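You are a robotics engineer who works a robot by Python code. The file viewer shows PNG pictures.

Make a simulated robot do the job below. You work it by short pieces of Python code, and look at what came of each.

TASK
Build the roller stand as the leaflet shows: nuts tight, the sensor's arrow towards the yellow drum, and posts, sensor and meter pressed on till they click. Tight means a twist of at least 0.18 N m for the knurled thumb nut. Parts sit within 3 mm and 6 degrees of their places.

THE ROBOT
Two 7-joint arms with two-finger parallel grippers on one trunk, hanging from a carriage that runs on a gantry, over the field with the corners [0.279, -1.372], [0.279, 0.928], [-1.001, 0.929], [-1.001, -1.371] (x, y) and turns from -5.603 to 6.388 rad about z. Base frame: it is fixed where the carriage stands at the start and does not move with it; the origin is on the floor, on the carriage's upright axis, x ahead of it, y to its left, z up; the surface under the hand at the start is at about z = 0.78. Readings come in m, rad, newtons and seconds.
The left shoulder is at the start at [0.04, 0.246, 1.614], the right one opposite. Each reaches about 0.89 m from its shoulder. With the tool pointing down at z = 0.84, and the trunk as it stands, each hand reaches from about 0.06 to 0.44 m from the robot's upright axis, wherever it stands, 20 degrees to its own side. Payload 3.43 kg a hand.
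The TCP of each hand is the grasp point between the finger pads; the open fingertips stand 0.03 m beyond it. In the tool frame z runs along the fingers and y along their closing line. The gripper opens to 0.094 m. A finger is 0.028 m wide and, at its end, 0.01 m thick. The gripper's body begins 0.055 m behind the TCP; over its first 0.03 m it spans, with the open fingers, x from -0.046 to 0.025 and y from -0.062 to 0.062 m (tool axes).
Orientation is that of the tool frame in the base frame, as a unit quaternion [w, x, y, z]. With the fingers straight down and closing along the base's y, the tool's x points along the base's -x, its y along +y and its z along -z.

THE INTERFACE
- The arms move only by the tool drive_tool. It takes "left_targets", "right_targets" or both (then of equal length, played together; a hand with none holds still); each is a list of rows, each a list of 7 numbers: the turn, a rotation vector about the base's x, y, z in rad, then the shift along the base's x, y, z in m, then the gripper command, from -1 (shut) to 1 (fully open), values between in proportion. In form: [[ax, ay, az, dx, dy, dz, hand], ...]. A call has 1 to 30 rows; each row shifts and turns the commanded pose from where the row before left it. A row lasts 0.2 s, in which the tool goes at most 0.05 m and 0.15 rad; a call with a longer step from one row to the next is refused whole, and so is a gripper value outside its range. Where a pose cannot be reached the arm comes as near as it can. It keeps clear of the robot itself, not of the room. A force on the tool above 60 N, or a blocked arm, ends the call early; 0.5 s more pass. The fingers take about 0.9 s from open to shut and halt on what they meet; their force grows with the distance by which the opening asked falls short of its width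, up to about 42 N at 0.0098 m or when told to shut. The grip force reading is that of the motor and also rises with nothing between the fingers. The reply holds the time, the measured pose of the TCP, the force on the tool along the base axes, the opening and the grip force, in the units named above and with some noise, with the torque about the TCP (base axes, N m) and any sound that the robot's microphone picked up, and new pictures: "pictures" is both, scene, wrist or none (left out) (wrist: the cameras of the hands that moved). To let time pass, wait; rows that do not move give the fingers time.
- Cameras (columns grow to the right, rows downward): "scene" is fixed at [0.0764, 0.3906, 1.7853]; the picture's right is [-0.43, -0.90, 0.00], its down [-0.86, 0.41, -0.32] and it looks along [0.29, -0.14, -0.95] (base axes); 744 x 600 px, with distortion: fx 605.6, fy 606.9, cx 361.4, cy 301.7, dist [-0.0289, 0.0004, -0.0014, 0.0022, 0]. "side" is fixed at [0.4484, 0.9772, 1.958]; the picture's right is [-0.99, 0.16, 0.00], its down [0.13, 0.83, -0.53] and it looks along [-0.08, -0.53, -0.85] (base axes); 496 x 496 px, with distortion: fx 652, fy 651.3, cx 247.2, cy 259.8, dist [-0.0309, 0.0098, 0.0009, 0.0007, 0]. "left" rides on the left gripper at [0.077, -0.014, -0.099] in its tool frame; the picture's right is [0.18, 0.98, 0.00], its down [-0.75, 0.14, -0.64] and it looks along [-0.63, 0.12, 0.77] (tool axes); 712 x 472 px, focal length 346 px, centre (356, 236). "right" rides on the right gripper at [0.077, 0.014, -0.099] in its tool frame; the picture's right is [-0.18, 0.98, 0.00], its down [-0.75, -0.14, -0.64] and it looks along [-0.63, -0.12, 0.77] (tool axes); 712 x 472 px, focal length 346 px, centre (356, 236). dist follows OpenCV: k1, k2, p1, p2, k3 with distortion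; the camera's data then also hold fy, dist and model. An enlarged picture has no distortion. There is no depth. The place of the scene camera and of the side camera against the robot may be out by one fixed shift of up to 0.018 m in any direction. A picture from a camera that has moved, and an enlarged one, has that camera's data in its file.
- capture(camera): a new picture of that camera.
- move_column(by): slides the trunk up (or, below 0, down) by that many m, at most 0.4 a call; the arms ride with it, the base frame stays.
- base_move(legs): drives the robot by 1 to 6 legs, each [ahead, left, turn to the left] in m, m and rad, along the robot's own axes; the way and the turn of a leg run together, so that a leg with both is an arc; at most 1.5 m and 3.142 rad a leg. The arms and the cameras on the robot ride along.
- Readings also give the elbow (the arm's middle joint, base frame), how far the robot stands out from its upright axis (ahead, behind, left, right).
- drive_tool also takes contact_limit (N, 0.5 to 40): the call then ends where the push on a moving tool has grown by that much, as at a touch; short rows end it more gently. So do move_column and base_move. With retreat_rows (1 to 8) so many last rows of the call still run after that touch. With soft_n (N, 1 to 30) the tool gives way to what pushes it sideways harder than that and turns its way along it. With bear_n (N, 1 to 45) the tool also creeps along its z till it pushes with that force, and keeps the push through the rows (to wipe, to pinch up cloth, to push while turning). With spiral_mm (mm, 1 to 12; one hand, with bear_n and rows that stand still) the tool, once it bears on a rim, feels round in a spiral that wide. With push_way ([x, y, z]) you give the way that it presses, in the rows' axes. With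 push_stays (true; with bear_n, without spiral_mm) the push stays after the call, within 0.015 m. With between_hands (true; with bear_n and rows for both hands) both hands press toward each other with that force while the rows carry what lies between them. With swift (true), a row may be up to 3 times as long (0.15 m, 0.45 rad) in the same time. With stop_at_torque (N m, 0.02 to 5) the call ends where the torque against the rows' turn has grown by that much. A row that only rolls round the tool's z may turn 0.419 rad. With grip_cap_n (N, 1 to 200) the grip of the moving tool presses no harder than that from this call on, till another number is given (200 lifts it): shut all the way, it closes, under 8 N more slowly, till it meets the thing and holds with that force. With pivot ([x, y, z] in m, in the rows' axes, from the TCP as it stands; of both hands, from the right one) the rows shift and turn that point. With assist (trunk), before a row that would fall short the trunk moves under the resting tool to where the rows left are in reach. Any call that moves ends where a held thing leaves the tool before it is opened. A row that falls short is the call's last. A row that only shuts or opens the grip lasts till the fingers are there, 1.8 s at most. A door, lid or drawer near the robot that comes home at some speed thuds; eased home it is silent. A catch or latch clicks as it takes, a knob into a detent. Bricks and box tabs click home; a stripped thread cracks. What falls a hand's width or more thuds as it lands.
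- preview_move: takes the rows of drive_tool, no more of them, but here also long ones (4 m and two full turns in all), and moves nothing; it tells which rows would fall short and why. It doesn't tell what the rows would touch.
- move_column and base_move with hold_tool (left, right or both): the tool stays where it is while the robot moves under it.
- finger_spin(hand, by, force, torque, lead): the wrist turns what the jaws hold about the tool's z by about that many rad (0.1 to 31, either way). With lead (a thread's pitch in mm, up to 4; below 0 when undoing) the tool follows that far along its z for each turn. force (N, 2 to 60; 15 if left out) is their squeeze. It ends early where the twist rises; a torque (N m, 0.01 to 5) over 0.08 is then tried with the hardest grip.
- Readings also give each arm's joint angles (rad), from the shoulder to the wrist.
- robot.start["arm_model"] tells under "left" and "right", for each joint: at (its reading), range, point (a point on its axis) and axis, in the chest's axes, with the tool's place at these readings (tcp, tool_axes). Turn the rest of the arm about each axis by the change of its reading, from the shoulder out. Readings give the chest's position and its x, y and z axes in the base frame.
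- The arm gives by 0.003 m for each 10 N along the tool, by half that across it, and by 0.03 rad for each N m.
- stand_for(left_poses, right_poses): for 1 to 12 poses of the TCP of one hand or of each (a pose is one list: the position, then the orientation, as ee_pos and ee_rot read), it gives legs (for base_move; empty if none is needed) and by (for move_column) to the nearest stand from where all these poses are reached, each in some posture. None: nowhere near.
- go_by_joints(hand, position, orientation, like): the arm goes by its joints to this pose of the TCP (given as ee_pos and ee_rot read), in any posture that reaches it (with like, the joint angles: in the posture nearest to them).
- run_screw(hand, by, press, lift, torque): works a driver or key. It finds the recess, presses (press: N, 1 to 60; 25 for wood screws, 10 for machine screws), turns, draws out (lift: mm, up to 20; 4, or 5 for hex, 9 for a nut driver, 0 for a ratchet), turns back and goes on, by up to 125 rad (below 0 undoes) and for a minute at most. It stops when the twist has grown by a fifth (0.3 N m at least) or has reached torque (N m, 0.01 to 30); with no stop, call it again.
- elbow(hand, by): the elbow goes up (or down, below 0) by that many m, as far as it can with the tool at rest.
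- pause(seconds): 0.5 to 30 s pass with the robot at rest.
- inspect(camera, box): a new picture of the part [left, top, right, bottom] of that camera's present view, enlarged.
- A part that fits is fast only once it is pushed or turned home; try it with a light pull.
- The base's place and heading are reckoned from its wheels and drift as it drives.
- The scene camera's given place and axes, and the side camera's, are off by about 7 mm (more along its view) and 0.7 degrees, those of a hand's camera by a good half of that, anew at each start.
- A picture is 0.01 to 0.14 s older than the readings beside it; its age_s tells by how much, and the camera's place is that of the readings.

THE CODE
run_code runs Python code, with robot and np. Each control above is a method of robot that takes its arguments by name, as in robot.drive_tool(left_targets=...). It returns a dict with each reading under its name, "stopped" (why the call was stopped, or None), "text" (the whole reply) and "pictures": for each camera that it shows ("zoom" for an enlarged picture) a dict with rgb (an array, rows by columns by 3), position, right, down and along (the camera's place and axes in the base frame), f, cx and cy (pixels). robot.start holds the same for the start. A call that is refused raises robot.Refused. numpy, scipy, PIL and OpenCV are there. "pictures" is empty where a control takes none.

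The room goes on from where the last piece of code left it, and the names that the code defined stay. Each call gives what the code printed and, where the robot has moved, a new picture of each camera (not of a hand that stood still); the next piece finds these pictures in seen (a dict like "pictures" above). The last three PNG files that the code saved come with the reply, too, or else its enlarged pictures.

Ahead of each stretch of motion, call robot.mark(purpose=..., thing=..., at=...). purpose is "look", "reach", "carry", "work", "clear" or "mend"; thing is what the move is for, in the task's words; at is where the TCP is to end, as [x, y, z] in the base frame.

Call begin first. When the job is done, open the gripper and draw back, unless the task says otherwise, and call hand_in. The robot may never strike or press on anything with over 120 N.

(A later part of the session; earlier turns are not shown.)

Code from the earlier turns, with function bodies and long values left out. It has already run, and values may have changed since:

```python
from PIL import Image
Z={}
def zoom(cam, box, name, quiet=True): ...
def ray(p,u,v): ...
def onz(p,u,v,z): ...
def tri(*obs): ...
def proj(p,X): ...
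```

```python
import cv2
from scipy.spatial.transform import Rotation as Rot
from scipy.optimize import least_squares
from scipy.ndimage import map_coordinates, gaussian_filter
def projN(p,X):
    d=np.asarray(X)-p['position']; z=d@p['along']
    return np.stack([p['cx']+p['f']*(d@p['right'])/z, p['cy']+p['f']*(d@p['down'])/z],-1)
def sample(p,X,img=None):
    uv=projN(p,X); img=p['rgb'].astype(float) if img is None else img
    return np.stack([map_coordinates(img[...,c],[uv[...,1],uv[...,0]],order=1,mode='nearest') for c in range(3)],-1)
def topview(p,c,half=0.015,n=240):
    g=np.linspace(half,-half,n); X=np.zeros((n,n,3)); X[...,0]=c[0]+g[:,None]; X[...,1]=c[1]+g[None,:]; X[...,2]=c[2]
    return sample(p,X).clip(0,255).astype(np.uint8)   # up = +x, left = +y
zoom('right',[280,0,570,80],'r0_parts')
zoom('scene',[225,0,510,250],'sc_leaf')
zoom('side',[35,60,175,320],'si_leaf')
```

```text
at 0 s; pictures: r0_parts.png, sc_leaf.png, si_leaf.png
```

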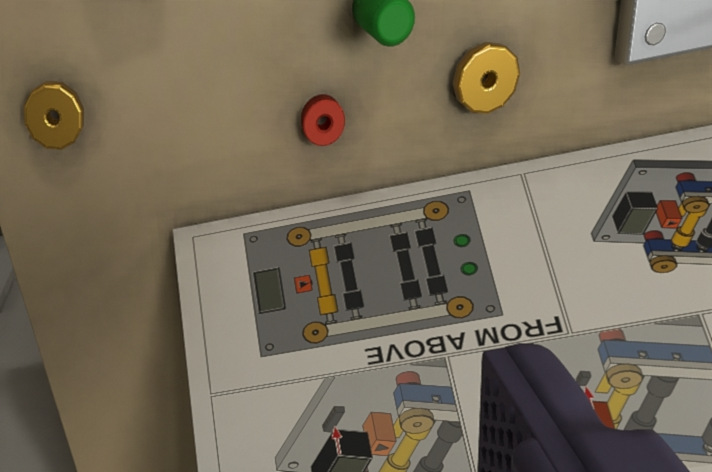

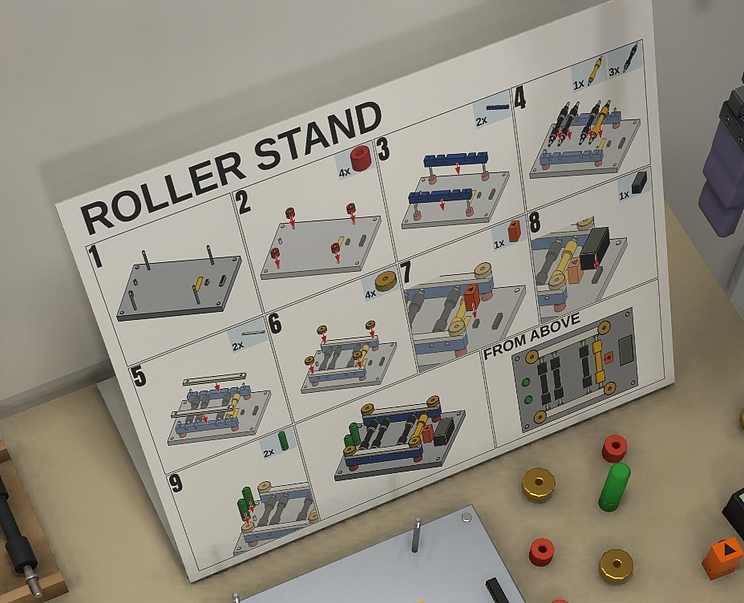

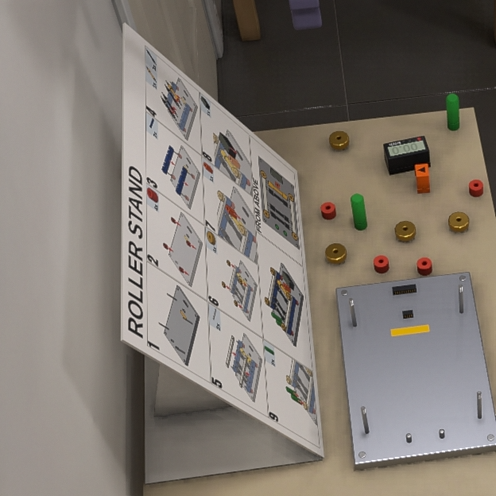

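```python
a,b=Z['sc_leaf'],Z['si_leaf']
for k,u,v in [('TL',(56,204),(122,341)),('BL',(191,581),(323,457)),('BR',(674,382),(297,171))]: print(k,*tri((a,*u),(b,*v)))
a,b,c=Z['sc_drums'],Z['si_drums'],Z['l0_drums']
for k,u,v,w in [('d0',(630,400),(397,58),None),('dy',(509,450),(404,150),(181,174)),('d2',(383,500),(411,247),(281,189)),('d3',(260,551),(419,347),(374,202))]:
    print(k,*tri((a,*u),(b,*v)))
for k,u,v in [('d0',(481,48),(52,103)),('dy',(361,94),(53,199)),('d2',(240,141),(54,299)),('d3',(120,188),(56,400))]:
    print(k,*tri((a,*u),(b,*v)))

def fitcirc(p,c,r,dr=0.0012,pol=0,arc=None,it=3,chan=None,show=False):
    """fit a horizontal circle at height c[2]; pol +1: brighter outside, -1: darker outside, 0 any"""
    c=np.array(c,float); img=gaussian_filter(p['rgb'].astype(float),(0.8,0.8,0))
    th=np.linspace(0,2*np.pi,72,endpoint=False) if arc is None else np.radians(np.linspace(arc[0],arc[1],60))
    for i in range(it):
        rr=r+np.linspace(-dr,dr,61)
        X=np.zeros((len(th),61,3)); X[...,0]=c[0]+np.cos(th)[:,None]*rr; X[...,1]=c[1]+np.sin(th)[:,None]*rr; X[...,2]=c[2]
        S=sample(p,X,img); G=np.gradient(S,axis=1)
        if chan is not None: g=G@np.array(chan,float); g=g*pol if pol else abs(g)
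        else: g=np.linalg.norm(G,axis=2) if pol==0 else pol*G.sum(2)
        g=gaussian_filter(g,(0,1.5)); j=g.argmax(1); P=X[np.arange(len(th)),j,:2]
        res=least_squares(lambda q:(np.linalg.norm(P-q[:2],axis=1)-q[2])*1e3,[c[0],c[1],r],loss='cauchy',f_scale=0.08,x_scale=1e-3)
        c[:2]=res.x[:2]; r=res.x[2]; dr=max(dr*0.6,0.0005)
    return c,r,float(np.median(abs(res.fun)))
def tile(p,c,r=None,half=0.008,n=150,label=''):
    t=np.ascontiguousarray(topview(p,c,half,n))
    if r:
        for rr in np.atleast_1d(r):
            for a in np.linspace(0,2*np.pi,24,endpoint=False):
                cv2.circle(t,(int(round((n-1)/2+np.cos(a)*rr/half*(n-1)/2)),int(round((n-1)/2+np.sin(a)*rr/half*(n-1)/2))),0,(0,255,255),-1)
    cv2.drawMarker(t,(n//2,n//2),(255,0,255),cv2.MARKER_CROSS,7,1)
    cv2.putText(t,label,(2,11),cv2.FONT_HERSHEY_SIMPLEX,0.38,(255,255,0),1)
    return t
def sheet(ts,name,cols=6):
    ts=list(ts); 
    while len(ts)%cols: ts.append(np.zeros_like(ts[0]))
    Image.fromarray(np.vstack([np.hstack(ts[i:i+cols]) for i in range(0,len(ts),cols)])).save(name+'.png')
def zoomat(cam,uv,w=None,name=None):
    W,H={'scene':(744,600),'side':(496,496),'left':(712,472),'right':(712,472)}[cam]
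    w=w or W/6; h=w*H/W
    l=int(round(np.clip(uv[0]-w/2,0,W-w))); t=int(round(np.clip(uv[1]-h/2,0,H-h)))
    p=robot.inspect(camera=cam,box=[l,t,int(min(W,l+round(w))),int(min(H,t+round(h)))])['pictures']['zoom']
    if name: Z[name]=p; Image.fromarray(p['rgb']).save(name+'.png')
    return p
```

```text
TL [0.6851 0.308  1.0431] [2.7, 2.7]
BL [0.5352 0.3123 0.7902] [1.8, 1.8]
BR [ 0.5319 -0.1006  0.789 ] [0.1, 0.1]
d0 [0.566  0.4199 0.8041] [2.4, 2.4]
dy [0.5662 0.4591 0.8042] [2.5, 2.5]
d2 [0.5666 0.4993 0.8051] [2.6, 2.6]
d3 [0.567  0.5387 0.8044] [2.9, 2.9]
d0 [0.6996 0.418  0.8044] [2.1, 2.1]
dy [0.7001 0.458  0.8045] [2.3, 2.3]
d2 [0.7007 0.4981 0.8041] [2.6, 2.6]
d3 [0.7009 0.5375 0.8043] [2.9, 2.9]
at 0 s; pictures: none, as the robot has not moved
```

```python
base0={k:robot.start['pictures'][k] for k in ['scene','side','left','right']}
def rawuv(cam,p,u,v):
    b=base0[cam]; o,d=ray(p,u,v); return proj(b,o+d)
picks={
'scrFL':[('scene','sc_plate',73,263),('side','side_plate',124,448),('left','l0_plate',410,393)],
'scrFR':[('scene','sc_plate',519,77.5),('side','side_plate',85,95),('right','r0_parts',655,33)],
'scrNR':[('scene','sc_plate',660.5,339),('side','side_plate',343,63)],
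'scrNL':[('scene','sc_plate',201.5,540),('side','side_plate',404,410),('left','l0_plate',323,57)],
'nut1':[('scene','sc_parts',445,103),('side','side_parts',99,136),('right','r0_parts',53,117)],
'nut2':[('scene','sc_parts',68.5,216),('side','side_parts',92,393),('right','r0_parts',489,79)],
'nut3':[('scene','sc_parts',203,357),('side','side_parts',249,342)],
'nut4':[('scene','sc_parts',283,481),('side','side_parts',370,322)],
'sp1':[('scene','sc_parts',200.5,154),('side','side_parts',74.5,294),('right','r0_parts',324,122)],
'sp2':[('scene','sc_parts',75,332),('side','side_parts',194.5,416)],
'sp3':[('scene','sc_parts',106,438),('side','side_parts',292.5,420)],
'sp4':[('scene','sc_parts',420,491),('side','side_parts',409,243)],
's1a':[('scene','sc_left',172.5,361),('side','side_left',248,393.5),('left','l0_drums',626,166)],
's1b':[('scene','sc_left',379,312.5),('side','side_left',263,221.5),('left','l0_drums',292,65)],
's2a':[('scene','sc_left',359,378),('side','side_left',313.5,247),('left','l0_rails',402,379)],
's2b':[('scene','sc_left',561,318),('side','side_left',314.5,93),('left','l0_rails',49,284)],
'r1a':[('scene','sc_left',348,468),('side','side_left',390,261),('left','l0_rails',475,273)],
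'r1b':[('scene','sc_left',552,391.5),('side','side_left',375,104.5),('left','l0_rails',89,186)],
'r2a':[('side','si_rails',337,437),('left','l0_rails',635,175)],
'r2b':[('scene','sc_left',503,485.5),('side','side_left',438,153),('left','l0_rails',236,86)],
}
def ftype(k):
    for t in ['scr','nut','sp','stud','pin','s','r']:
        if k.startswith(t): return t
FT={'scr':dict(z=0.799,r=0.004),'nut':dict(z=0.797,r=0.003),'sp':dict(z=0.798,r=0.0034),'s':dict(z=0.793,r=0.0032),'r':dict(z=0.805,r=0.0034)}
ts=[];Z6={}
for k,L in picks.items():
    for cam,n,u,v in L:
        f=FT[ftype(k)]; c=onz(Z[n],u,v,f['z'])
        p=zoomat(cam,rawuv(cam,Z[n],u,v)); Z6[k,cam]=(p,c)
        if ftype(k) in('sp','nut'): ts.append(tile(p,c,half=0.016,n=200,label=k+' '+cam))
sheet(ts,'t1',5)
ts=[tile(p,c,half=0.007,n=130,label=k+' '+cam) for (k,cam),(p,c) in Z6.items() if ftype(k) not in('sp','nut')]
sheet(ts,'t2',7)
```

```text
at 0 s; pictures: t1.png, t2.png
```

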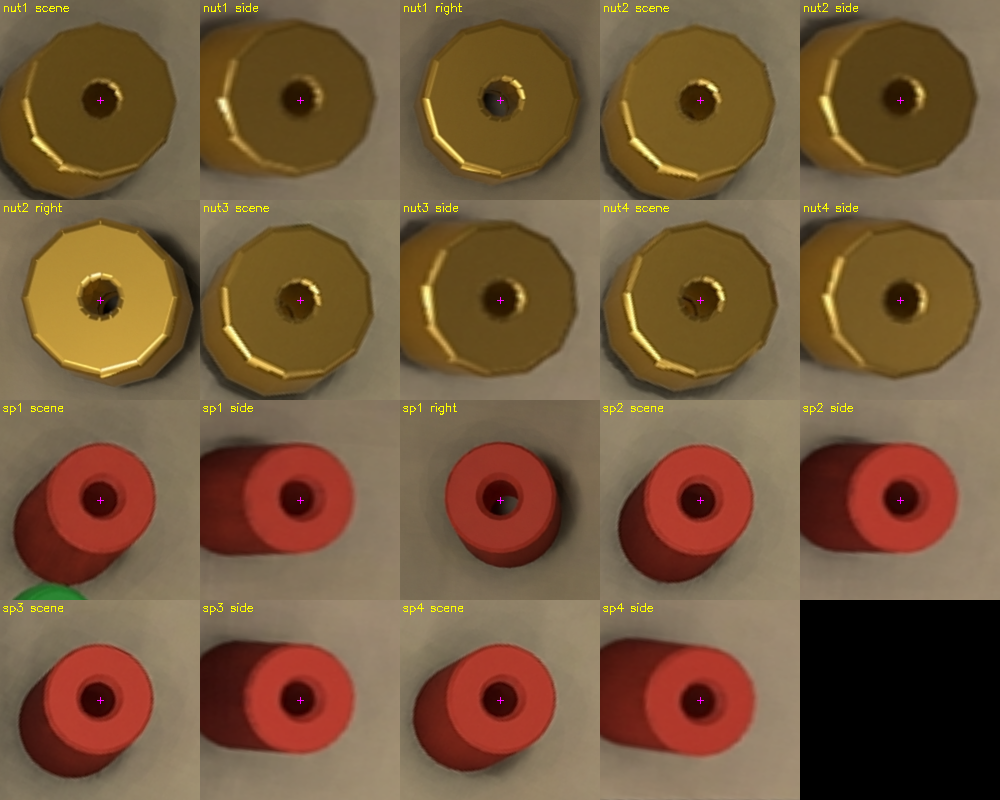

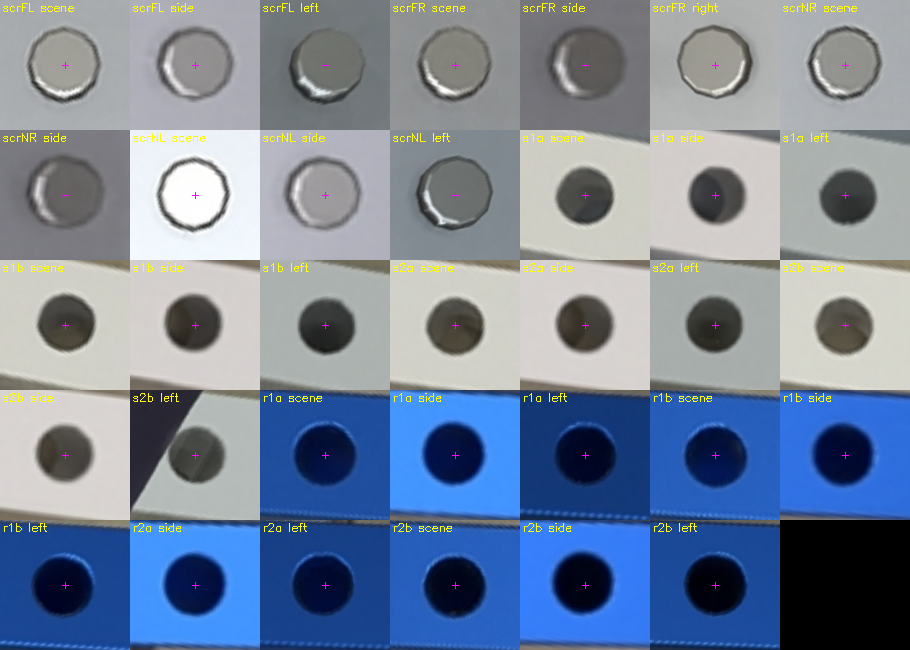

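```python
def fitfeat(p,k,c):
    t=ftype(k)
    if t=='sp': return fitcirc(p,c,0.0087,0.001)
    if t=='scr': return fitcirc(p,c,0.004,0.0007,pol=1)
    if t=='s': return fitcirc(p,c,0.003,0.001,pol=1)
    if t=='r': return fitcirc(p,c,0.0033,0.001,pol=1)
    if t=='nut': return fitcirc(p,c,0.0122,0.0008)
OBS=[]
def camR(p):
    R=np.stack([p['right'],p['down'],p['along']],1); U,_,V=np.linalg.svd(R); return U@V
def addobs(k,cam,p,uv,view,sig=0.00015,epoch=1):
    OBS[:]=[o for o in OBS if not(o['k']==k and o['cam']==cam and o['view']==view)]
    OBS.append(dict(k=k,cam=cam,pos=np.array(p['position']),R=camR(p),xy=np.array([(uv[0]-p['cx'])/p['f'],(uv[1]-p['cy'])/p['f']]),view=view,sig=sig,epoch=epoch))
ts=[]
for (k,cam),(p,c) in Z6.items():
    c2,r,e=fitfeat(p,k,c)
    addobs(k,cam,p,proj(p,c2),cam+'0',sig={'nut':0.0004,'scr':0.0003}.get(ftype(k),0.00015),epoch=0)
    ts.append(tile(p,c2,r,half=r*1.5,n=110,label='%s %s %.1f'%(k,cam[:2],r*2e3)))
sheet(ts,'t1',9)
for i in range(4):
    r=robot.pause(seconds=0.5); p=robot.capture(camera='right')['pictures']['right']
    print(r['right_ee_pos'],r['right_ee_rot'],p['position'],p['along'],p['right'],r['robot x, y, heading'],r['right_wrist_force'])
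print(r.keys())
```

```text
[0.4806, -0.1004, 1.1053] [-0.001, 0.0, 1.0, 0.0] [ 0.403  -0.0861  1.2041] [ 0.6315 -0.1197 -0.766 ] [ 0.1852  0.9827 -0.0009] [0.0043, -0.0008, -0.003] [-0.9, 0.3, -0.4]
[0.4805, -0.1004, 1.1053] [-0.001, 0.0, 1.0, 0.0] [ 0.403  -0.0861  1.2041] [ 0.6315 -0.1196 -0.7661] [ 0.1852  0.9827 -0.0008] [0.0043, -0.0008, -0.003] [-0.1, -0.3, 0.4]
[0.4805, -0.1003, 1.1053] [-0.001, 0.0, 1.0, 0.0] [ 0.403  -0.0861  1.2041] [ 0.6315 -0.1195 -0.766 ] [ 0.1852  0.9827 -0.0008] [0.0043, -0.0008, -0.003] [0.6, 0.6, 0.2]
[0.4805, -0.1003, 1.1053] [-0.001, 0.0, 1.0, 0.0] [ 0.403  -0.086   1.2041] [ 0.6315 -0.1195 -0.7661] [ 0.1851  0.9827 -0.0008] [0.0043, -0.0008, -0.003] [-0.1, -0.9, 0.4]
dict_keys(['stopped', 'text', 'clock', 'left_ee_pos', 'left_ee_rot', 'left_wrist_force', 'left_mean force', 'left_moment', 'left_width', 'left_gripper_force', 'left_joint angles', 'left_elbow', 'right_ee_pos', 'right_ee_rot', 'right_wrist_force', 'right_mean force', 'right_moment', 'right_width', 'right_gripper_force', 'right_joint angles', 'right_elbow', 'trunk travel left (down, up)', 'robot x, y, heading', 'stands out', 'chest position', 'chest axes', 'pictures'])
at 2 s; pictures: scene, side, t1.png
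```

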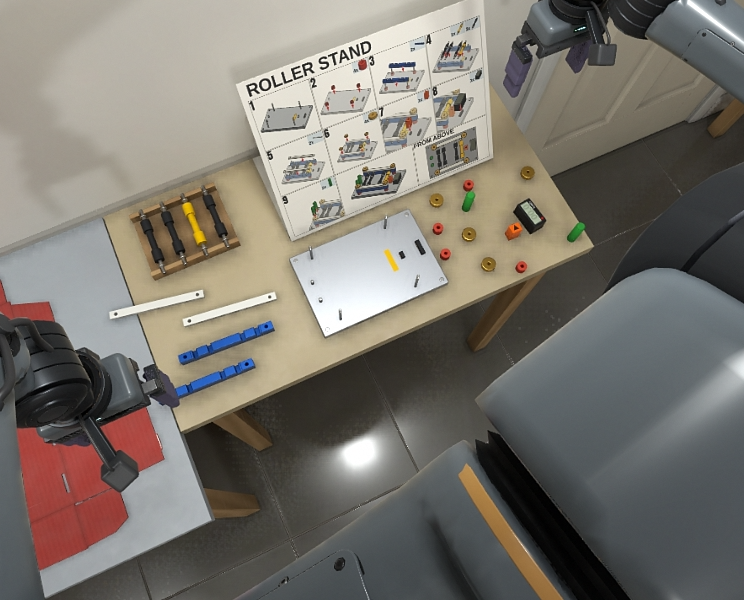

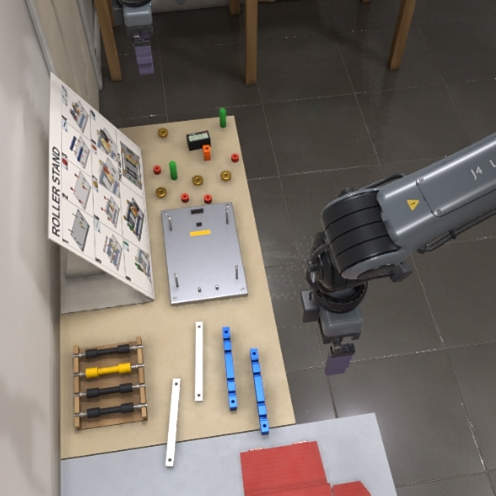

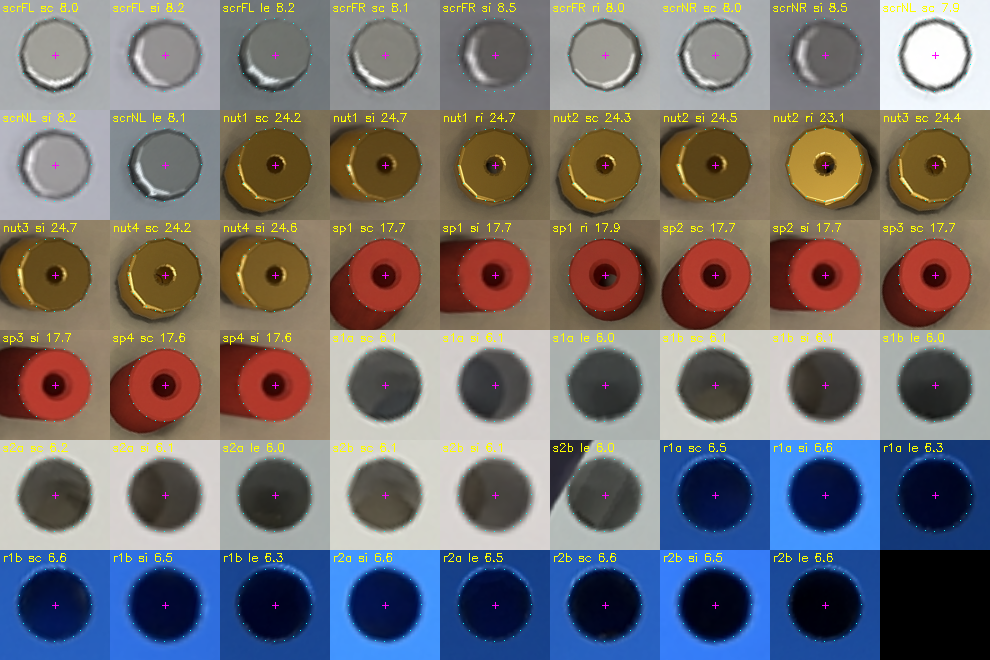

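```python
CAMS=['scene','side','left','right']
CAL={c:np.zeros(6) for c in CAMS}; CAL['base']=np.zeros(4); PT={}; VIEW={}
def zgroup(k):
    t=ftype(k)
    return t if (t in('scr','nut','sp','stud','pin','s','r') and '@' not in k) else None
def truecam(cam,pos,R,epoch=1,cal=None,dv=None):
    cal=cal or CAL; q=cal[cam]
    P=pos+R@q[:3]; Rt=R@Rot.from_rotvec(q[3:]).as_matrix()
    if dv is not None: P=P+dv[:3]; Rt=Rot.from_rotvec(dv[3:]).as_matrix()@Rt
    if epoch==0 and cam in('left','right'):
        b=cal['base']; Rz=Rot.from_rotvec([0,0,b[3]]).as_matrix(); P=Rz@P+b[:3]; Rt=Rz@Rt
    return P,Rt
def fix(cam,p,epoch=1):
    P,Rt=truecam(cam,np.array(p['position']),camR(p),epoch); q=dict(p); q['position']=P; q['right'],q['down'],q['along']=Rt.T; return q
EXTRA=[]   # extra residual functions (cal,pts)->list
def BA(verbose=True,sv=(0.00015,0.0004),moved=True):
    keys=sorted({o['k'] for o in OBS}); views=sorted({o['view'] for o in OBS if o['cam'] in('left','right')})
    for k in keys:
        if k not in PT:
            A=np.eye(3)*1e-6; b=A@np.array([0.4,0.2,0.8])
            for o in OBS:
                if o['k']==k:
                    P,Rt=truecam(o['cam'],o['pos'],o['R'],o['epoch']); d=Rt@np.r_[o['xy'],1]; d/=np.linalg.norm(d); M=np.eye(3)-np.outer(d,d); A+=M; b+=M@P
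            PT[k]=np.linalg.solve(A,b)
    x0=np.r_[np.concatenate([CAL[c] for c in CAMS]),CAL['base'],np.concatenate([PT[k] for k in keys]),np.concatenate([VIEW.get(v,np.zeros(6)) for v in views])]
    nk=len(keys); ki=np.array([keys.index(o['k']) for o in OBS]); ci=np.array([CAMS.index(o['cam']) for o in OBS])
    vi=np.array([views.index(o['view']) if o['view'] in views else len(views) for o in OBS]); e0=np.array([o['epoch']==0 and o['cam'] in('left','right') for o in OBS])
    POS=np.array([o['pos'] for o in OBS]); RR=np.array([o['R'] for o in OBS]); XY=np.array([o['xy'] for o in OBS]); SG=np.array([o['sig'] for o in OBS])
    groups={}
    for i,k in enumerate(keys):
        if zgroup(k): groups.setdefault(zgroup(k),[]).append(i)
    def unpack(x):
        cal={c:x[6*i:6*i+6] for i,c in enumerate(CAMS)}; cal['base']=x[24:28]
        return cal,x[28:28+3*nk].reshape(-1,3),x[28+3*nk:].reshape(-1,6)
    def ores(x):
        cal,X,V=unpack(x); Q=x[:24].reshape(4,6); V=np.vstack([V,np.zeros(6)])
        P=POS+np.einsum('nij,nj->ni',RR,Q[ci,:3])+V[vi,:3]
        Rt=Rot.from_rotvec(V[:,3:]).as_matrix()[vi]@RR@Rot.from_rotvec(Q[:,3:]).as_matrix()[ci]
        b=cal['base']; Rz=Rot.from_rotvec([0,0,b[3]]).as_matrix(); P[e0]=P[e0]@Rz.T+b[:3]; Rt[e0]=Rz@Rt[e0]
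        d=np.einsum('nji,nj->ni',Rt,X[ki]-P)
        return d[:,:2]-XY*d[:,2:]
    def f(x):
        cal,X,V=unpack(x); e=ores(x)/SG[:,None]; e=e/np.sqrt(np.sqrt(1+(e**2).sum(1,keepdims=True)/6))
        r=[e.ravel()]
        for c in CAMS:
            s=(0.012,0.01) if c in('scene','side') else (0.003,0.006)
            r+= [cal[c][:3]/s[0],cal[c][3:]/s[1]]
        r.append(cal['base']/(np.array([0.005,0.005,0.0005,0.005]) if moved else 1e-6))
        r+=[(V[:,:3]/sv[0]).ravel(),(V[:,3:]/sv[1]).ravel()]
        for g,ii in groups.items(): r.append((X[ii,2]-X[ii,2].mean())/0.00015)
        pts=dict(zip(keys,X))
        for g in EXTRA: r.append(np.atleast_1d(g(cal,pts)))
        return np.concatenate(r)
    res=least_squares(f,x0,x_scale=1e-3,method='lm')
    cal,X,V=unpack(res.x); CAL.update(cal); PT.update(zip(keys,X)); VIEW.update(zip(views,V))
    sd=np.sqrt(np.diag(np.linalg.pinv(res.jac.T@res.jac))); cs,Xs,_=unpack(sd); e=ores(res.x)*1e3
    if verbose:
        print('cost',round(res.cost,1),'n',len(OBS),'rms mm',np.sqrt((e**2).mean()).round(3))
        for c in CAMS+['base']: print(c,(cal[c]*1e3).round(1),'+-',(cs[c]*1e3).round(1))
        for i,k in enumerate(keys):
            if verbose is True or any(k.startswith(v) for v in verbose): print(' ',k,X[i],(Xs[i]*1e3).round(1))
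        for o,ee in zip(OBS,e):
            if np.linalg.norm(ee)>3*o['sig']*1e3: print('  outlier',o['k'],o['view'],ee.round(2))
        for v,vv in zip(views,V):
            if abs(vv[:3]).max()>2*sv[0] or abs(vv[3:]).max()>2*sv[1]: print('  view',v,(vv*1e3).round(2))
BA(moved=False)
def quat(yaw):
    q=(Rot.from_rotvec([0,0,yaw])*Rot.from_quat([0,1,0,0])).as_quat(); return [q[3],*q[:3]]
def pose(x,y,z,yaw=0): return [x,y,z]+list(map(float,quat(np.radians(yaw))))
Lp=[pose(.633,.538,.83),pose(.633,.418,.83),pose(.633,.418,.92),pose(.523,.572,.815,-100),pose(.36,.54,.815,-90),pose(.485,.222,.83,-90),pose(.36,.222,.83,-90),pose(.36,.222,.92,-90),pose(.423,.17,.85),pose(.423,.17,.92)]
Rp=[pose(.475,-.14,.815),pose(.327,-.148,.83),pose(.485,.293,.83),pose(.485,.293,.92),pose(.36,.293,.83),pose(.36,.293,.92),pose(.441,.312,.85),pose(.441,.312,.92),pose(.485,.293,.87,90),pose(.42,.11,.84,90),pose(.315,-.034,.815)]
print(robot.stand_for(left_poses=Lp,right_poses=Rp)['text'])
```

```text
cost 8.5 n 53 rms mm 0.037
scene [ 4.9  7.7 -8.6  3.1 12.3 -9.8] +- [3.6 3.9 4.  3.4 3.  3.3]
side [ 4.2 -5.3  5.   6.5  1.2 -2.9] +- [4.  4.3 6.3 2.7 2.6 3.1]
left [ 0.6  3.7  2.4 -9.9  7.8 -1.9] +- [2.7 2.4 2.3 2.9 2.7 2.7]
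right [-1.6 -2.8 -1.3  4.8 -2.  -2.3] +- [2.8 2.5 2.4 5.4 5.1 3.8]
base [ 0.  0. -0. -0.] +- [0. 0. 0. 0.]
  nut1 [ 0.4678 -0.16    0.7964] [3.1 3.9 3.7]
  nut2 [0.4877 0.0235 0.7964] [3.  3.  3.7]
  nut3 [0.4016 0.0018 0.7964] [2.8 3.1 3.7]
  nut4 [ 0.3355 -0.0024  0.7964] [2.7 3.1 3.7]
  r1a [0.3993 0.544  0.8032] [2.7 2.7 3.6]
  r1b [0.3914 0.4007 0.8031] [2.6 2.4 3.6]
  r2a [0.3493 0.5983 0.8031] [2.6 2.8 3.6]
  r2b [0.3446 0.4549 0.8031] [2.5 2.5 3.6]
  s1a [0.5253 0.6296 0.7911] [3.1 3.1 3.6]
  s1b [0.4997 0.4885 0.7911] [2.9 2.6 3.6]
  s2a [0.46   0.5174 0.7911] [2.8 2.7 3.6]
  s2b [0.4424 0.375  0.7911] [2.7 2.4 3.6]
  scrFL [0.4836 0.3074 0.7981] [2.8 2.4 3.6]
  scrFR [0.483  0.0882 0.7982] [2.9 2.9 3.6]
  scrNL [0.3441 0.3078 0.7982] [2.5 2.4 3.6]
  scrNR [0.3435 0.0885 0.7982] [2.6 2.8 3.6]
  sp1 [ 0.4912 -0.0456  0.7969] [3.  3.3 3.6]
  sp2 [0.4359 0.0473 0.7969] [2.8 2.9 3.6]
  sp3 [0.3853 0.0584 0.7969] [2.7 2.9 3.6]
  sp4 [ 0.3065 -0.0538  0.7969] [2.7 3.3 3.6]
legs: [[0.15, 0.225, 0.0]]
by: -0.3
at 2 s; pictures: scene, side
```

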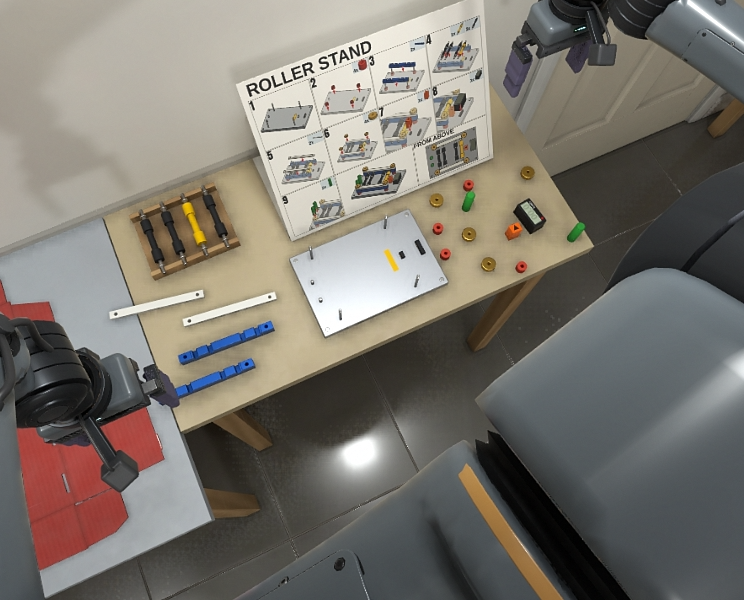

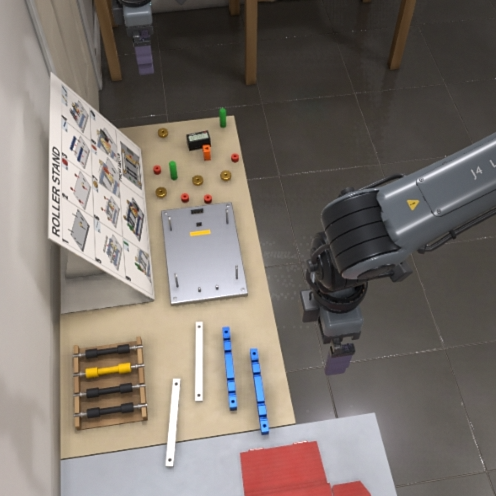

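```python
picks2={
'studFL':[('scene','sc_pL',188.5,66.5),('side','side_plate',126,346),('left','l0_plate',270,427)],
'studFR':[('scene','sc_pR',218,91),('side','side_plate',100,110)],
'studNR':[('scene','sc_pR',409.5,454),('side','side_plate',339,81)],
'studNL':[('scene','sc_pL',361,428),('side','side_plate',379,313),('left','l0_plate',154,106)],
'pinF':[('scene','sc_pL',200,264),('side','side_plate',225,405),('left','l0_plate',341,290)],
'pinN':[('scene','sc_pL',247.5,366.5),('side','side_plate',297,396),('left','l0_plate',316,203)]}
ts=[]
for k,L in picks2.items():
    x,e=tri(*[(fix(cam,Z[n],0),u,v) for cam,n,u,v in L]); print(k,x,e)
    for cam,n,u,v in L:
        p=zoomat(cam,rawuv(cam,Z[n],u,v)); Z6[k,cam]=(p,x)
        ts.append(tile(fix(cam,p,0),x,[0.0015],half=0.006,n=180,label=k+' '+cam))
sheet(ts,'t1',5)
Z['si_hdr']=zoomat('side',(197,218)); Z['si_q1']=zoomat('side',(190,170)); Z['si_pins']=zoomat('side',(207,272))
Z['sc_r2']=zoomat('scene',(215,365)); Z['sc_s1']=zoomat('scene',(155,303))
```

```text
studFL [0.4755 0.2797 0.848 ] [0.4, 0.4, 0.2]
studFR [0.4749 0.1362 0.8477] [0.7, 0.7]
studNR [0.3516 0.1364 0.8472] [0.8, 0.8]
studNL [0.352  0.2797 0.8476] [0.4, 0.5, 0.2]
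pinF [0.4315 0.2974 0.809 ] [0.2, 0.1, 0.2]
pinN [0.3957 0.2976 0.809 ] [0.1, 0.1, 0.2]
at 2 s; pictures: t1.png
```

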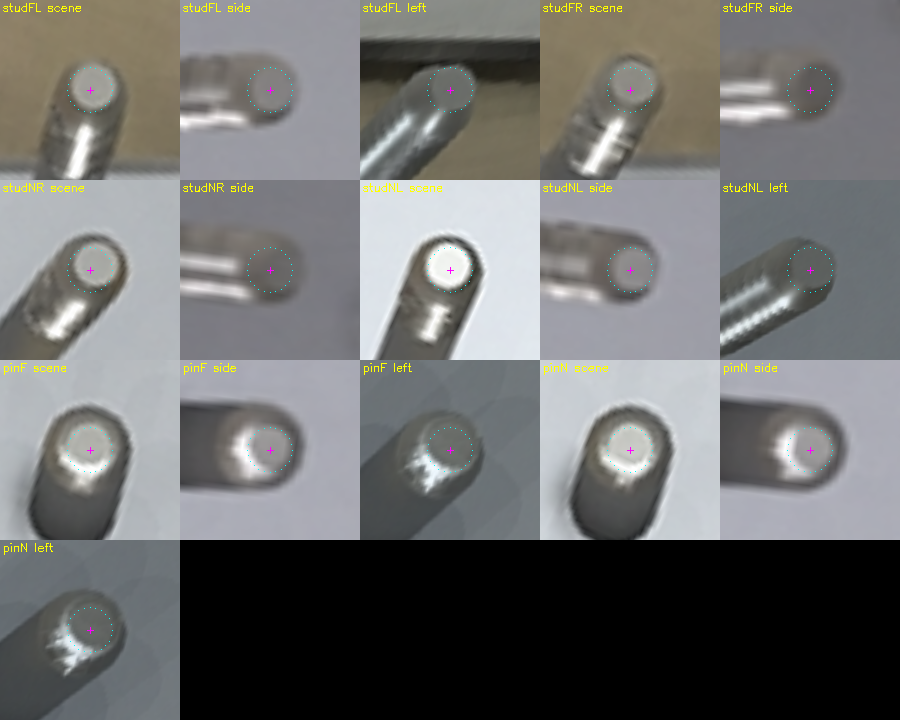

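```python
man={('studFL','side'):(0,0),('studFR','side'):(-0.35,-0.2),('studNR','side'):(-0.3,-0.15),('studNL','side'):(0,-0.15),('pinF','side'):(-0.05,-0.15),('pinN','side'):(0,-0.15),
('studFL','left'):(0.15,0),('studNL','left'):(0.35,-0.1),('pinF','left'):(0.25,0),('pinN','left'):(0.35,0.05)}
for k,L in picks2.items():
    for cam,n,u,v in L:
        p,x=Z6[k,cam]; q=fix(cam,p,0)
        if cam=='scene': c,r,e=fitcirc(q,x,0.0015,0.0007,pol=-1); sg=0.00015
        else: c=x+np.r_[man[k,cam],0]*1e-3; sg=0.0003
        addobs(k,cam,p,proj(q,c),cam+'0',sig=sg,epoch=0)
BA(['stud','pin','scr'],moved=False)
for n in ['si_hdr','si_q1']: Image.fromarray(Z[n]['rgb']).resize((992,992),Image.LANCZOS).save(n+'.png')
```

```text
cost 12.8 n 69 rms mm 0.074
scene [ 6.4  9.6 -7.9  5.2 10.5 -9.2] +- [3.3 3.3 4.  2.6 2.6 3.2]
side [ 3.5 -7.9  4.   4.6  1.5 -2.8] +- [3.9 3.7 6.2 2.2 2.5 3. ]
left [  0.5   3.7   2.2 -11.    7.8  -1.6] +- [2.7 2.4 2.3 2.5 2.7 2.7]
right [-1.3 -2.8 -1.   4.6 -1.8 -1.8] +- [2.8 2.5 2.4 5.4 5.1 3.8]
base [ 0.  0. -0. -0.] +- [0. 0. 0. 0.]
  pinF [0.4317 0.2976 0.8096] [2.6 2.4 3.5]
  pinN [0.3959 0.2978 0.8095] [2.5 2.4 3.5]
  scrFL [0.4839 0.3074 0.7984] [2.7 2.4 3.6]
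  scrFR [0.4833 0.0884 0.7984] [2.9 2.8 3.6]
  scrNL [0.3444 0.3079 0.7984] [2.4 2.4 3.6]
  scrNR [0.3438 0.0888 0.7984] [2.6 2.8 3.6]
  studFL [0.4759 0.2795 0.8483] [2.7 2.4 3.4]
  studFR [0.4753 0.1362 0.8483] [2.8 2.7 3.4]
  studNL [0.3523 0.2799 0.8483] [2.4 2.4 3.4]
  studNR [0.3518 0.1366 0.8483] [2.5 2.6 3.4]
at 2 s; pictures: si_hdr.png, si_q1.png
```

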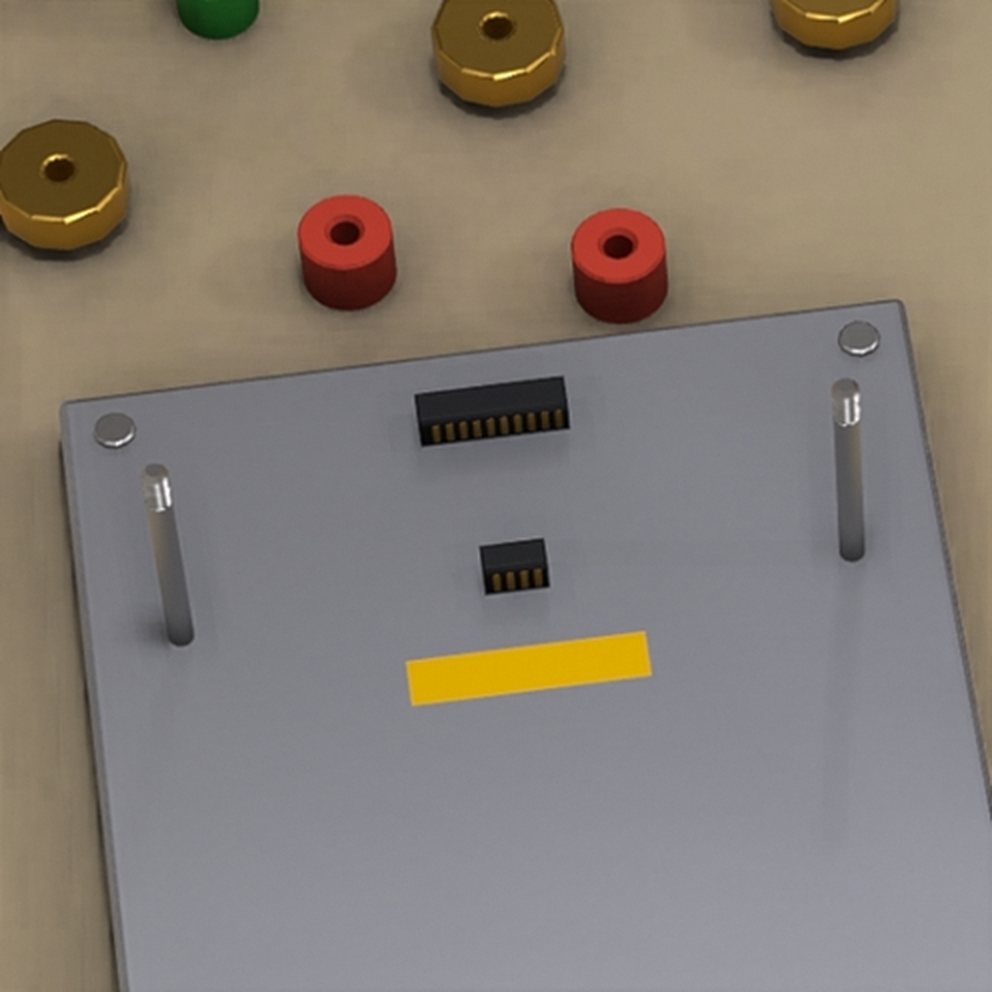

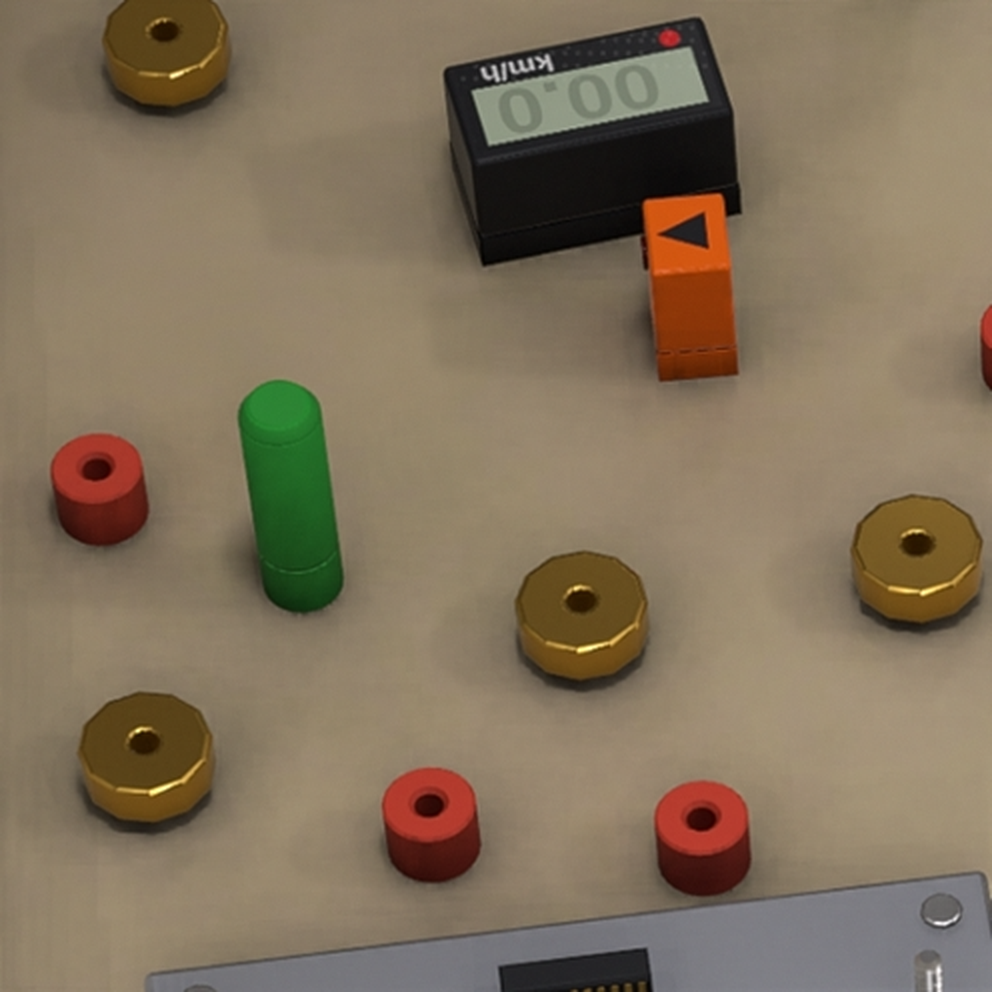

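```python
def cam_of(n): return 'scene' if n.startswith('sc') else 'side' if n.startswith('si') else 'left' if n.startswith('l') else 'right'
def FZ(n): return fix(cam_of(n),Z[n],0 if n[1]=='0' else 1)
def h2(u,v): return (u/2-0.25,v/2-0.25)
MAN={
'hm_FL':[('sc_pR',388,245),('si_hdr',*h2(417,421))],'hm_FR':[('sc_pR',411,237),('si_hdr',*h2(415,394))],'hm_NR':[('sc_pR',453,315),('si_hdr',*h2(564,377))],'hm_NL':[('sc_pR',430,323),('si_hdr',*h2(567,404))],
'hs_FL':[('sc_pR',294,313),('si_hdr',*h2(482,570))],'hs_FR':[('sc_pR',314,306),('si_hdr',*h2(480,546))],'hs_NR':[('sc_pR',331,338),('si_hdr',*h2(544,539))],'hs_NL':[('sc_pR',311,346),('si_hdr',*h2(546,563))],
'y_FL':[('sc_pR',201,307),('si_hdr',*h2(412,706))],'y_FR':[('sc_pR',231,295),('si_hdr',*h2(406,662))],'y_NR':[('sc_pR',295,419),('si_hdr',*h2(646,631))],'y_NL':[('sc_pR',265,431),('si_hdr',*h2(651,675))],
'se_FL':[('sc_q2',143,309),('si_q1',*h2(650,273))],'se_FR':[('sc_q2',201,287),('si_q1',*h2(643,199))],'se_NR':[('sc_q2',223,328),('si_q1',*h2(724,194))],'se_NL':[('sc_q2',165,351),('si_q1',*h2(732,268))],
'se_tip':[('sc_q2',175,301),('si_q1',*h2(658,233))],'se_botNL':[('sc_q2',140,395),('si_q1',*h2(738,374))],'se_botFL':[('sc_q2',117,353),('si_q1',*h2(659,380))],
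'me_FL':[('sc_q2',194,180),('si_q1',*h2(476,165))],'me_FR':[('sc_q2',263,141),('si_q1',*h2(444,67))],'me_NR':[('sc_q2',368,273),('si_q1',*h2(701,16))],'me_NL':[('sc_q2',298,316),('si_q1',*h2(735,113))],
'me_botFL':[('sc_q2',167,224),('si_q1',*h2(483,266))],'me_botNL':[('sc_q2',271,359),('si_q1',*h2(742,212))],
'post1':[('sc_q1',365,144),('si_q1',*h2(278,405))],'post2':[('sc_q2',574,309),('si_q2',314,32)],
'd0n':[('sc_drums',630,400),('si_drums',397,58)],'d1n':[('sc_drums',509,450),('si_drums',404,150),('l0_drums',181,174)],'d2n':[('sc_drums',383,500),('si_drums',411,247),('l0_drums',281,189)],'d3n':[('sc_drums',260,551),('si_drums',419,347),('l0_drums',374,202)],
'd0f':[('sc_drums',481,48),('si_drums',52,103)],'d1f':[('sc_drums',361,94),('si_drums',53,199)],'d2f':[('sc_drums',240,141),('si_drums',54,299)],'d3f':[('sc_drums',120,188),('si_drums',56,400)],
'r1_botNa':[('sc_rails',92,511),('si_rails',226,374)],'r1_topNa':[('sc_rails',75,494),('si_rails',224,359)],
's2_botNa':[('sc_rails',103,286),('si_rails',86,341)],
}
def M(k,e=False):
    x,er=tri(*[(FZ(n),u,v) for n,u,v in MAN[k]]); return (x,er) if e else x
for k in MAN: print(k,*M(k,True))
# rectified top views of a rail and the drum rack
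def rect(p,c,yaw,hl,hw,res=0.0002):
    u=np.array([np.cos(yaw),np.sin(yaw),0]); v=np.array([np.sin(yaw),-np.cos(yaw),0])
    a=np.arange(-hl,hl+1e-9,res); b=np.arange(-hw,hw+1e-9,res)
    X=np.array(c)+a[None,:,None]*u+b[:,None,None]*v
    im=np.ascontiguousarray(sample(p,X).clip(0,255).astype(np.uint8))
    for t in range(-int(hl*100),int(hl*100)+1):
        x=int(round((t*0.01+hl)/res)); cv2.line(im,(x,0),(x,8),(255,255,0),1); cv2.putText(im,str(t*10),(x-10,20),cv2.FONT_HERSHEY_SIMPLEX,0.35,(255,255,0),1)
    return im
a,b=PT['r1a'],PT['r1b']; d=a-b; yw=np.arctan2(d[1],d[0])
ims=[rect(FZ('sc_rails'),(a+b)/2,yw,0.09,0.018),rect(FZ('si_rails'),(a+b)/2,yw,0.09,0.018)]
a,b=PT['r2a'],PT['r2b']; d=a-b; yw=np.arctan2(d[1],d[0]); ims.append(rect(FZ('l0_rails'),(a+b)/2,yw,0.09,0.018))
a,b=M('d1f'),M('d1n'); d=a-b; yw=np.arctan2(d[1],d[0]); ims+=[rect(FZ('si_drums'),(a+b)/2,yw,0.09,0.018),rect(FZ('sc_drums'),(a+b)/2,yw,0.09,0.018)]
Image.fromarray(np.vstack(ims)).save('t1.png')
```

```text
hm_FL [0.4275 0.1005 0.8056] [0.2, 0.2]
hm_FR [0.4274 0.0928 0.804 ] [0.1, 0.1]
hm_NR [0.3997 0.0929 0.8037] [0.2, 0.2]
hm_NL [0.3998 0.1006 0.8053] [0.0, 0.0]
hs_FL [0.4196 0.1355 0.8051] [0.1, 0.1]
hs_FR [0.4195 0.129  0.8037] [0.1, 0.1]
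hs_NR [0.4079 0.1292 0.804 ] [0.3, 0.3]
hs_NL [0.408  0.1357 0.8051] [0.0, 0.0]
y_FL [0.4357 0.1579 0.7973] [0.1, 0.1]
y_FR [0.4356 0.148  0.797 ] [0.0, 0.0]
y_NR [0.3916 0.1485 0.7979] [0.0, 0.0]
y_NL [0.3919 0.1581 0.7976] [0.0, 0.0]
se_FL [ 0.3791 -0.0628  0.8144] [0.4, 0.4]
se_FR [ 0.3782 -0.0822  0.8144] [0.4, 0.4]
se_NR [ 0.3627 -0.0802  0.816 ] [0.2, 0.2]
se_NL [ 0.3635 -0.0609  0.8157] [0.1, 0.1]
se_tip [ 0.3766 -0.0718  0.816 ] [0.1, 0.1]
se_botNL [ 0.3636 -0.0613  0.7841] [0.0, 0.0]
se_botFL [ 0.3792 -0.0622  0.7839] [0.2, 0.2]
me_FL [ 0.4102 -0.0983  0.8131] [0.4, 0.4]
me_FR [ 0.4132 -0.1244  0.8135] [0.2, 0.2]
me_NR [ 0.361  -0.1302  0.8139] [0.1, 0.1]
me_NL [ 0.3576 -0.1041  0.813 ] [0.2, 0.2]
me_botFL [ 0.4108 -0.0976  0.7843] [0.1, 0.1]
me_botNL [ 0.3573 -0.1039  0.7841] [0.0, 0.0]
post1 [ 0.4541 -0.0217  0.8353] [0.5, 0.5]
post2 [ 0.319  -0.1676  0.8361] [0.2, 0.2]
d0n [0.5566 0.4068 0.8024] [0.1, 0.1]
d1n [0.5567 0.4461 0.8022] [0.1, 0.1, 0.2]
d2n [0.5569 0.4868 0.8026] [0.2, 0.3, 0.5]
d3n [0.557  0.5261 0.802 ] [0.2, 0.1, 0.2]
d0f [0.6905 0.4057 0.8033] [0.2, 0.2]
d1f [0.6908 0.4459 0.8031] [0.1, 0.1]
d2f [0.6913 0.486  0.8023] [0.0, 0.0]
d3f [0.6913 0.5255 0.802 ] [0.1, 0.1]
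r1_botNa [0.3936 0.5548 0.7836] [0.1, 0.1]
r1_topNa [0.3941 0.5543 0.8022] [0.0, 0.0]
s2_botNa [0.4552 0.5293 0.7841] [0.0, 0.0]
at 2 s; pictures: t1.png
```

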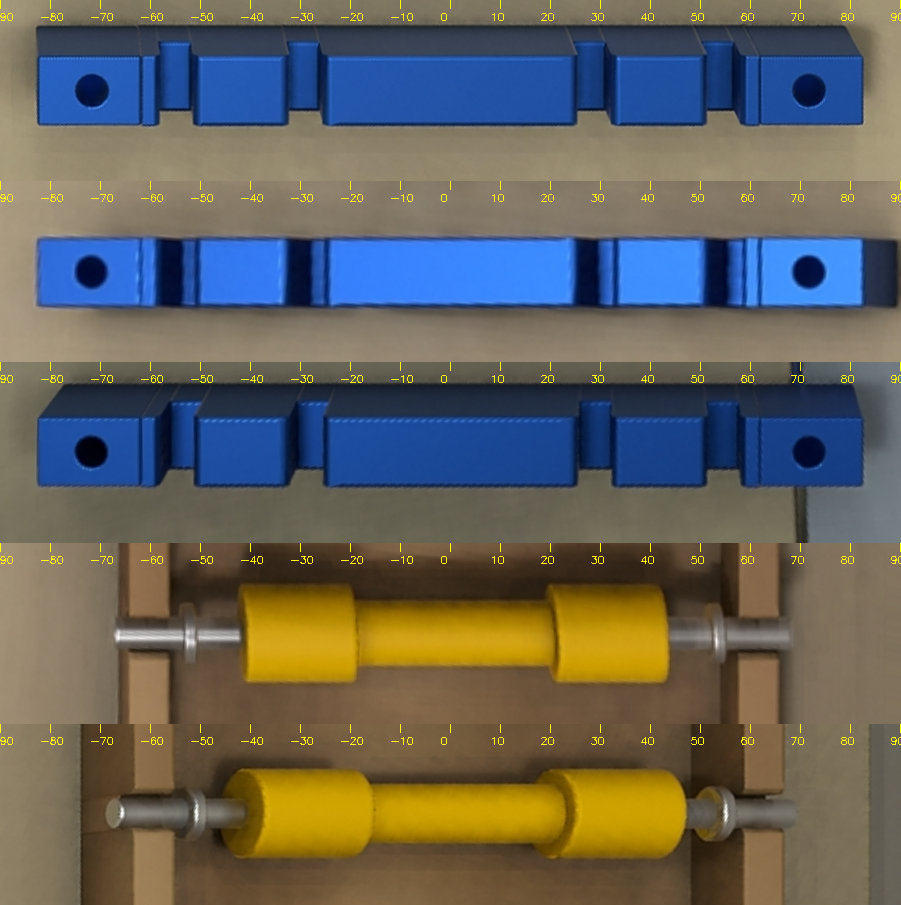

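```python
Lp=[pose(.624,.526,.825),pose(.624,.406,.825),pose(.624,.406,.90),pose(.512,.56,.815,-100),pose(.347,.527,.815,-90),pose(.476,.208,.83,-90),pose(.352,.208,.83,-90),pose(.352,.208,.90,-90),pose(.414,.153,.85),pose(.414,.153,.90)]
Rp=[pose(.468,-.16,.815),pose(.319,-.168,.83),pose(.476,.28,.83),pose(.476,.28,.90),pose(.352,.28,.83),pose(.352,.28,.90),pose(.432,.298,.85),pose(.432,.298,.90),pose(.476,.28,.87,90),pose(.414,.097,.84,90),pose(.306,-.054,.815),pose(.49,-.046,.815,90)]
sh=lambda P,bx,by:[[p[0]-bx,p[1]-by]+p[2:] for p in P]
for bx,by in [(0.0,0.2),(0.04,0.2),(0.08,0.2),(0.12,0.2),(0.08,0.15),(0.08,0.25)]:
    print(bx,by,robot.stand_for(left_poses=sh(Lp,bx,by),right_poses=sh(Rp,bx,by))['text'].replace('\n',' '))
zoom('right',[372,95,432,140],'t2')
zoom('scene',[440,80,485,120],'t3')
```

```text
0.0 0.2 legs: [[0.15, 0.0, 0.0]] by: -0.3
0.04 0.2 legs: [[0.075, 0.0, 0.0]] by: -0.3
0.08 0.2 legs: [[0.075, 0.0, 0.0]] by: -0.3
0.12 0.2 legs: [] by: -0.3
0.08 0.15 legs: [[0.15, 0.075, 0.0]] by: -0.2
0.08 0.25 legs: [[0.15, 0.0, 0.0]] by: -0.2
at 2 s; pictures: scene, side, t2.png, t3.png
```

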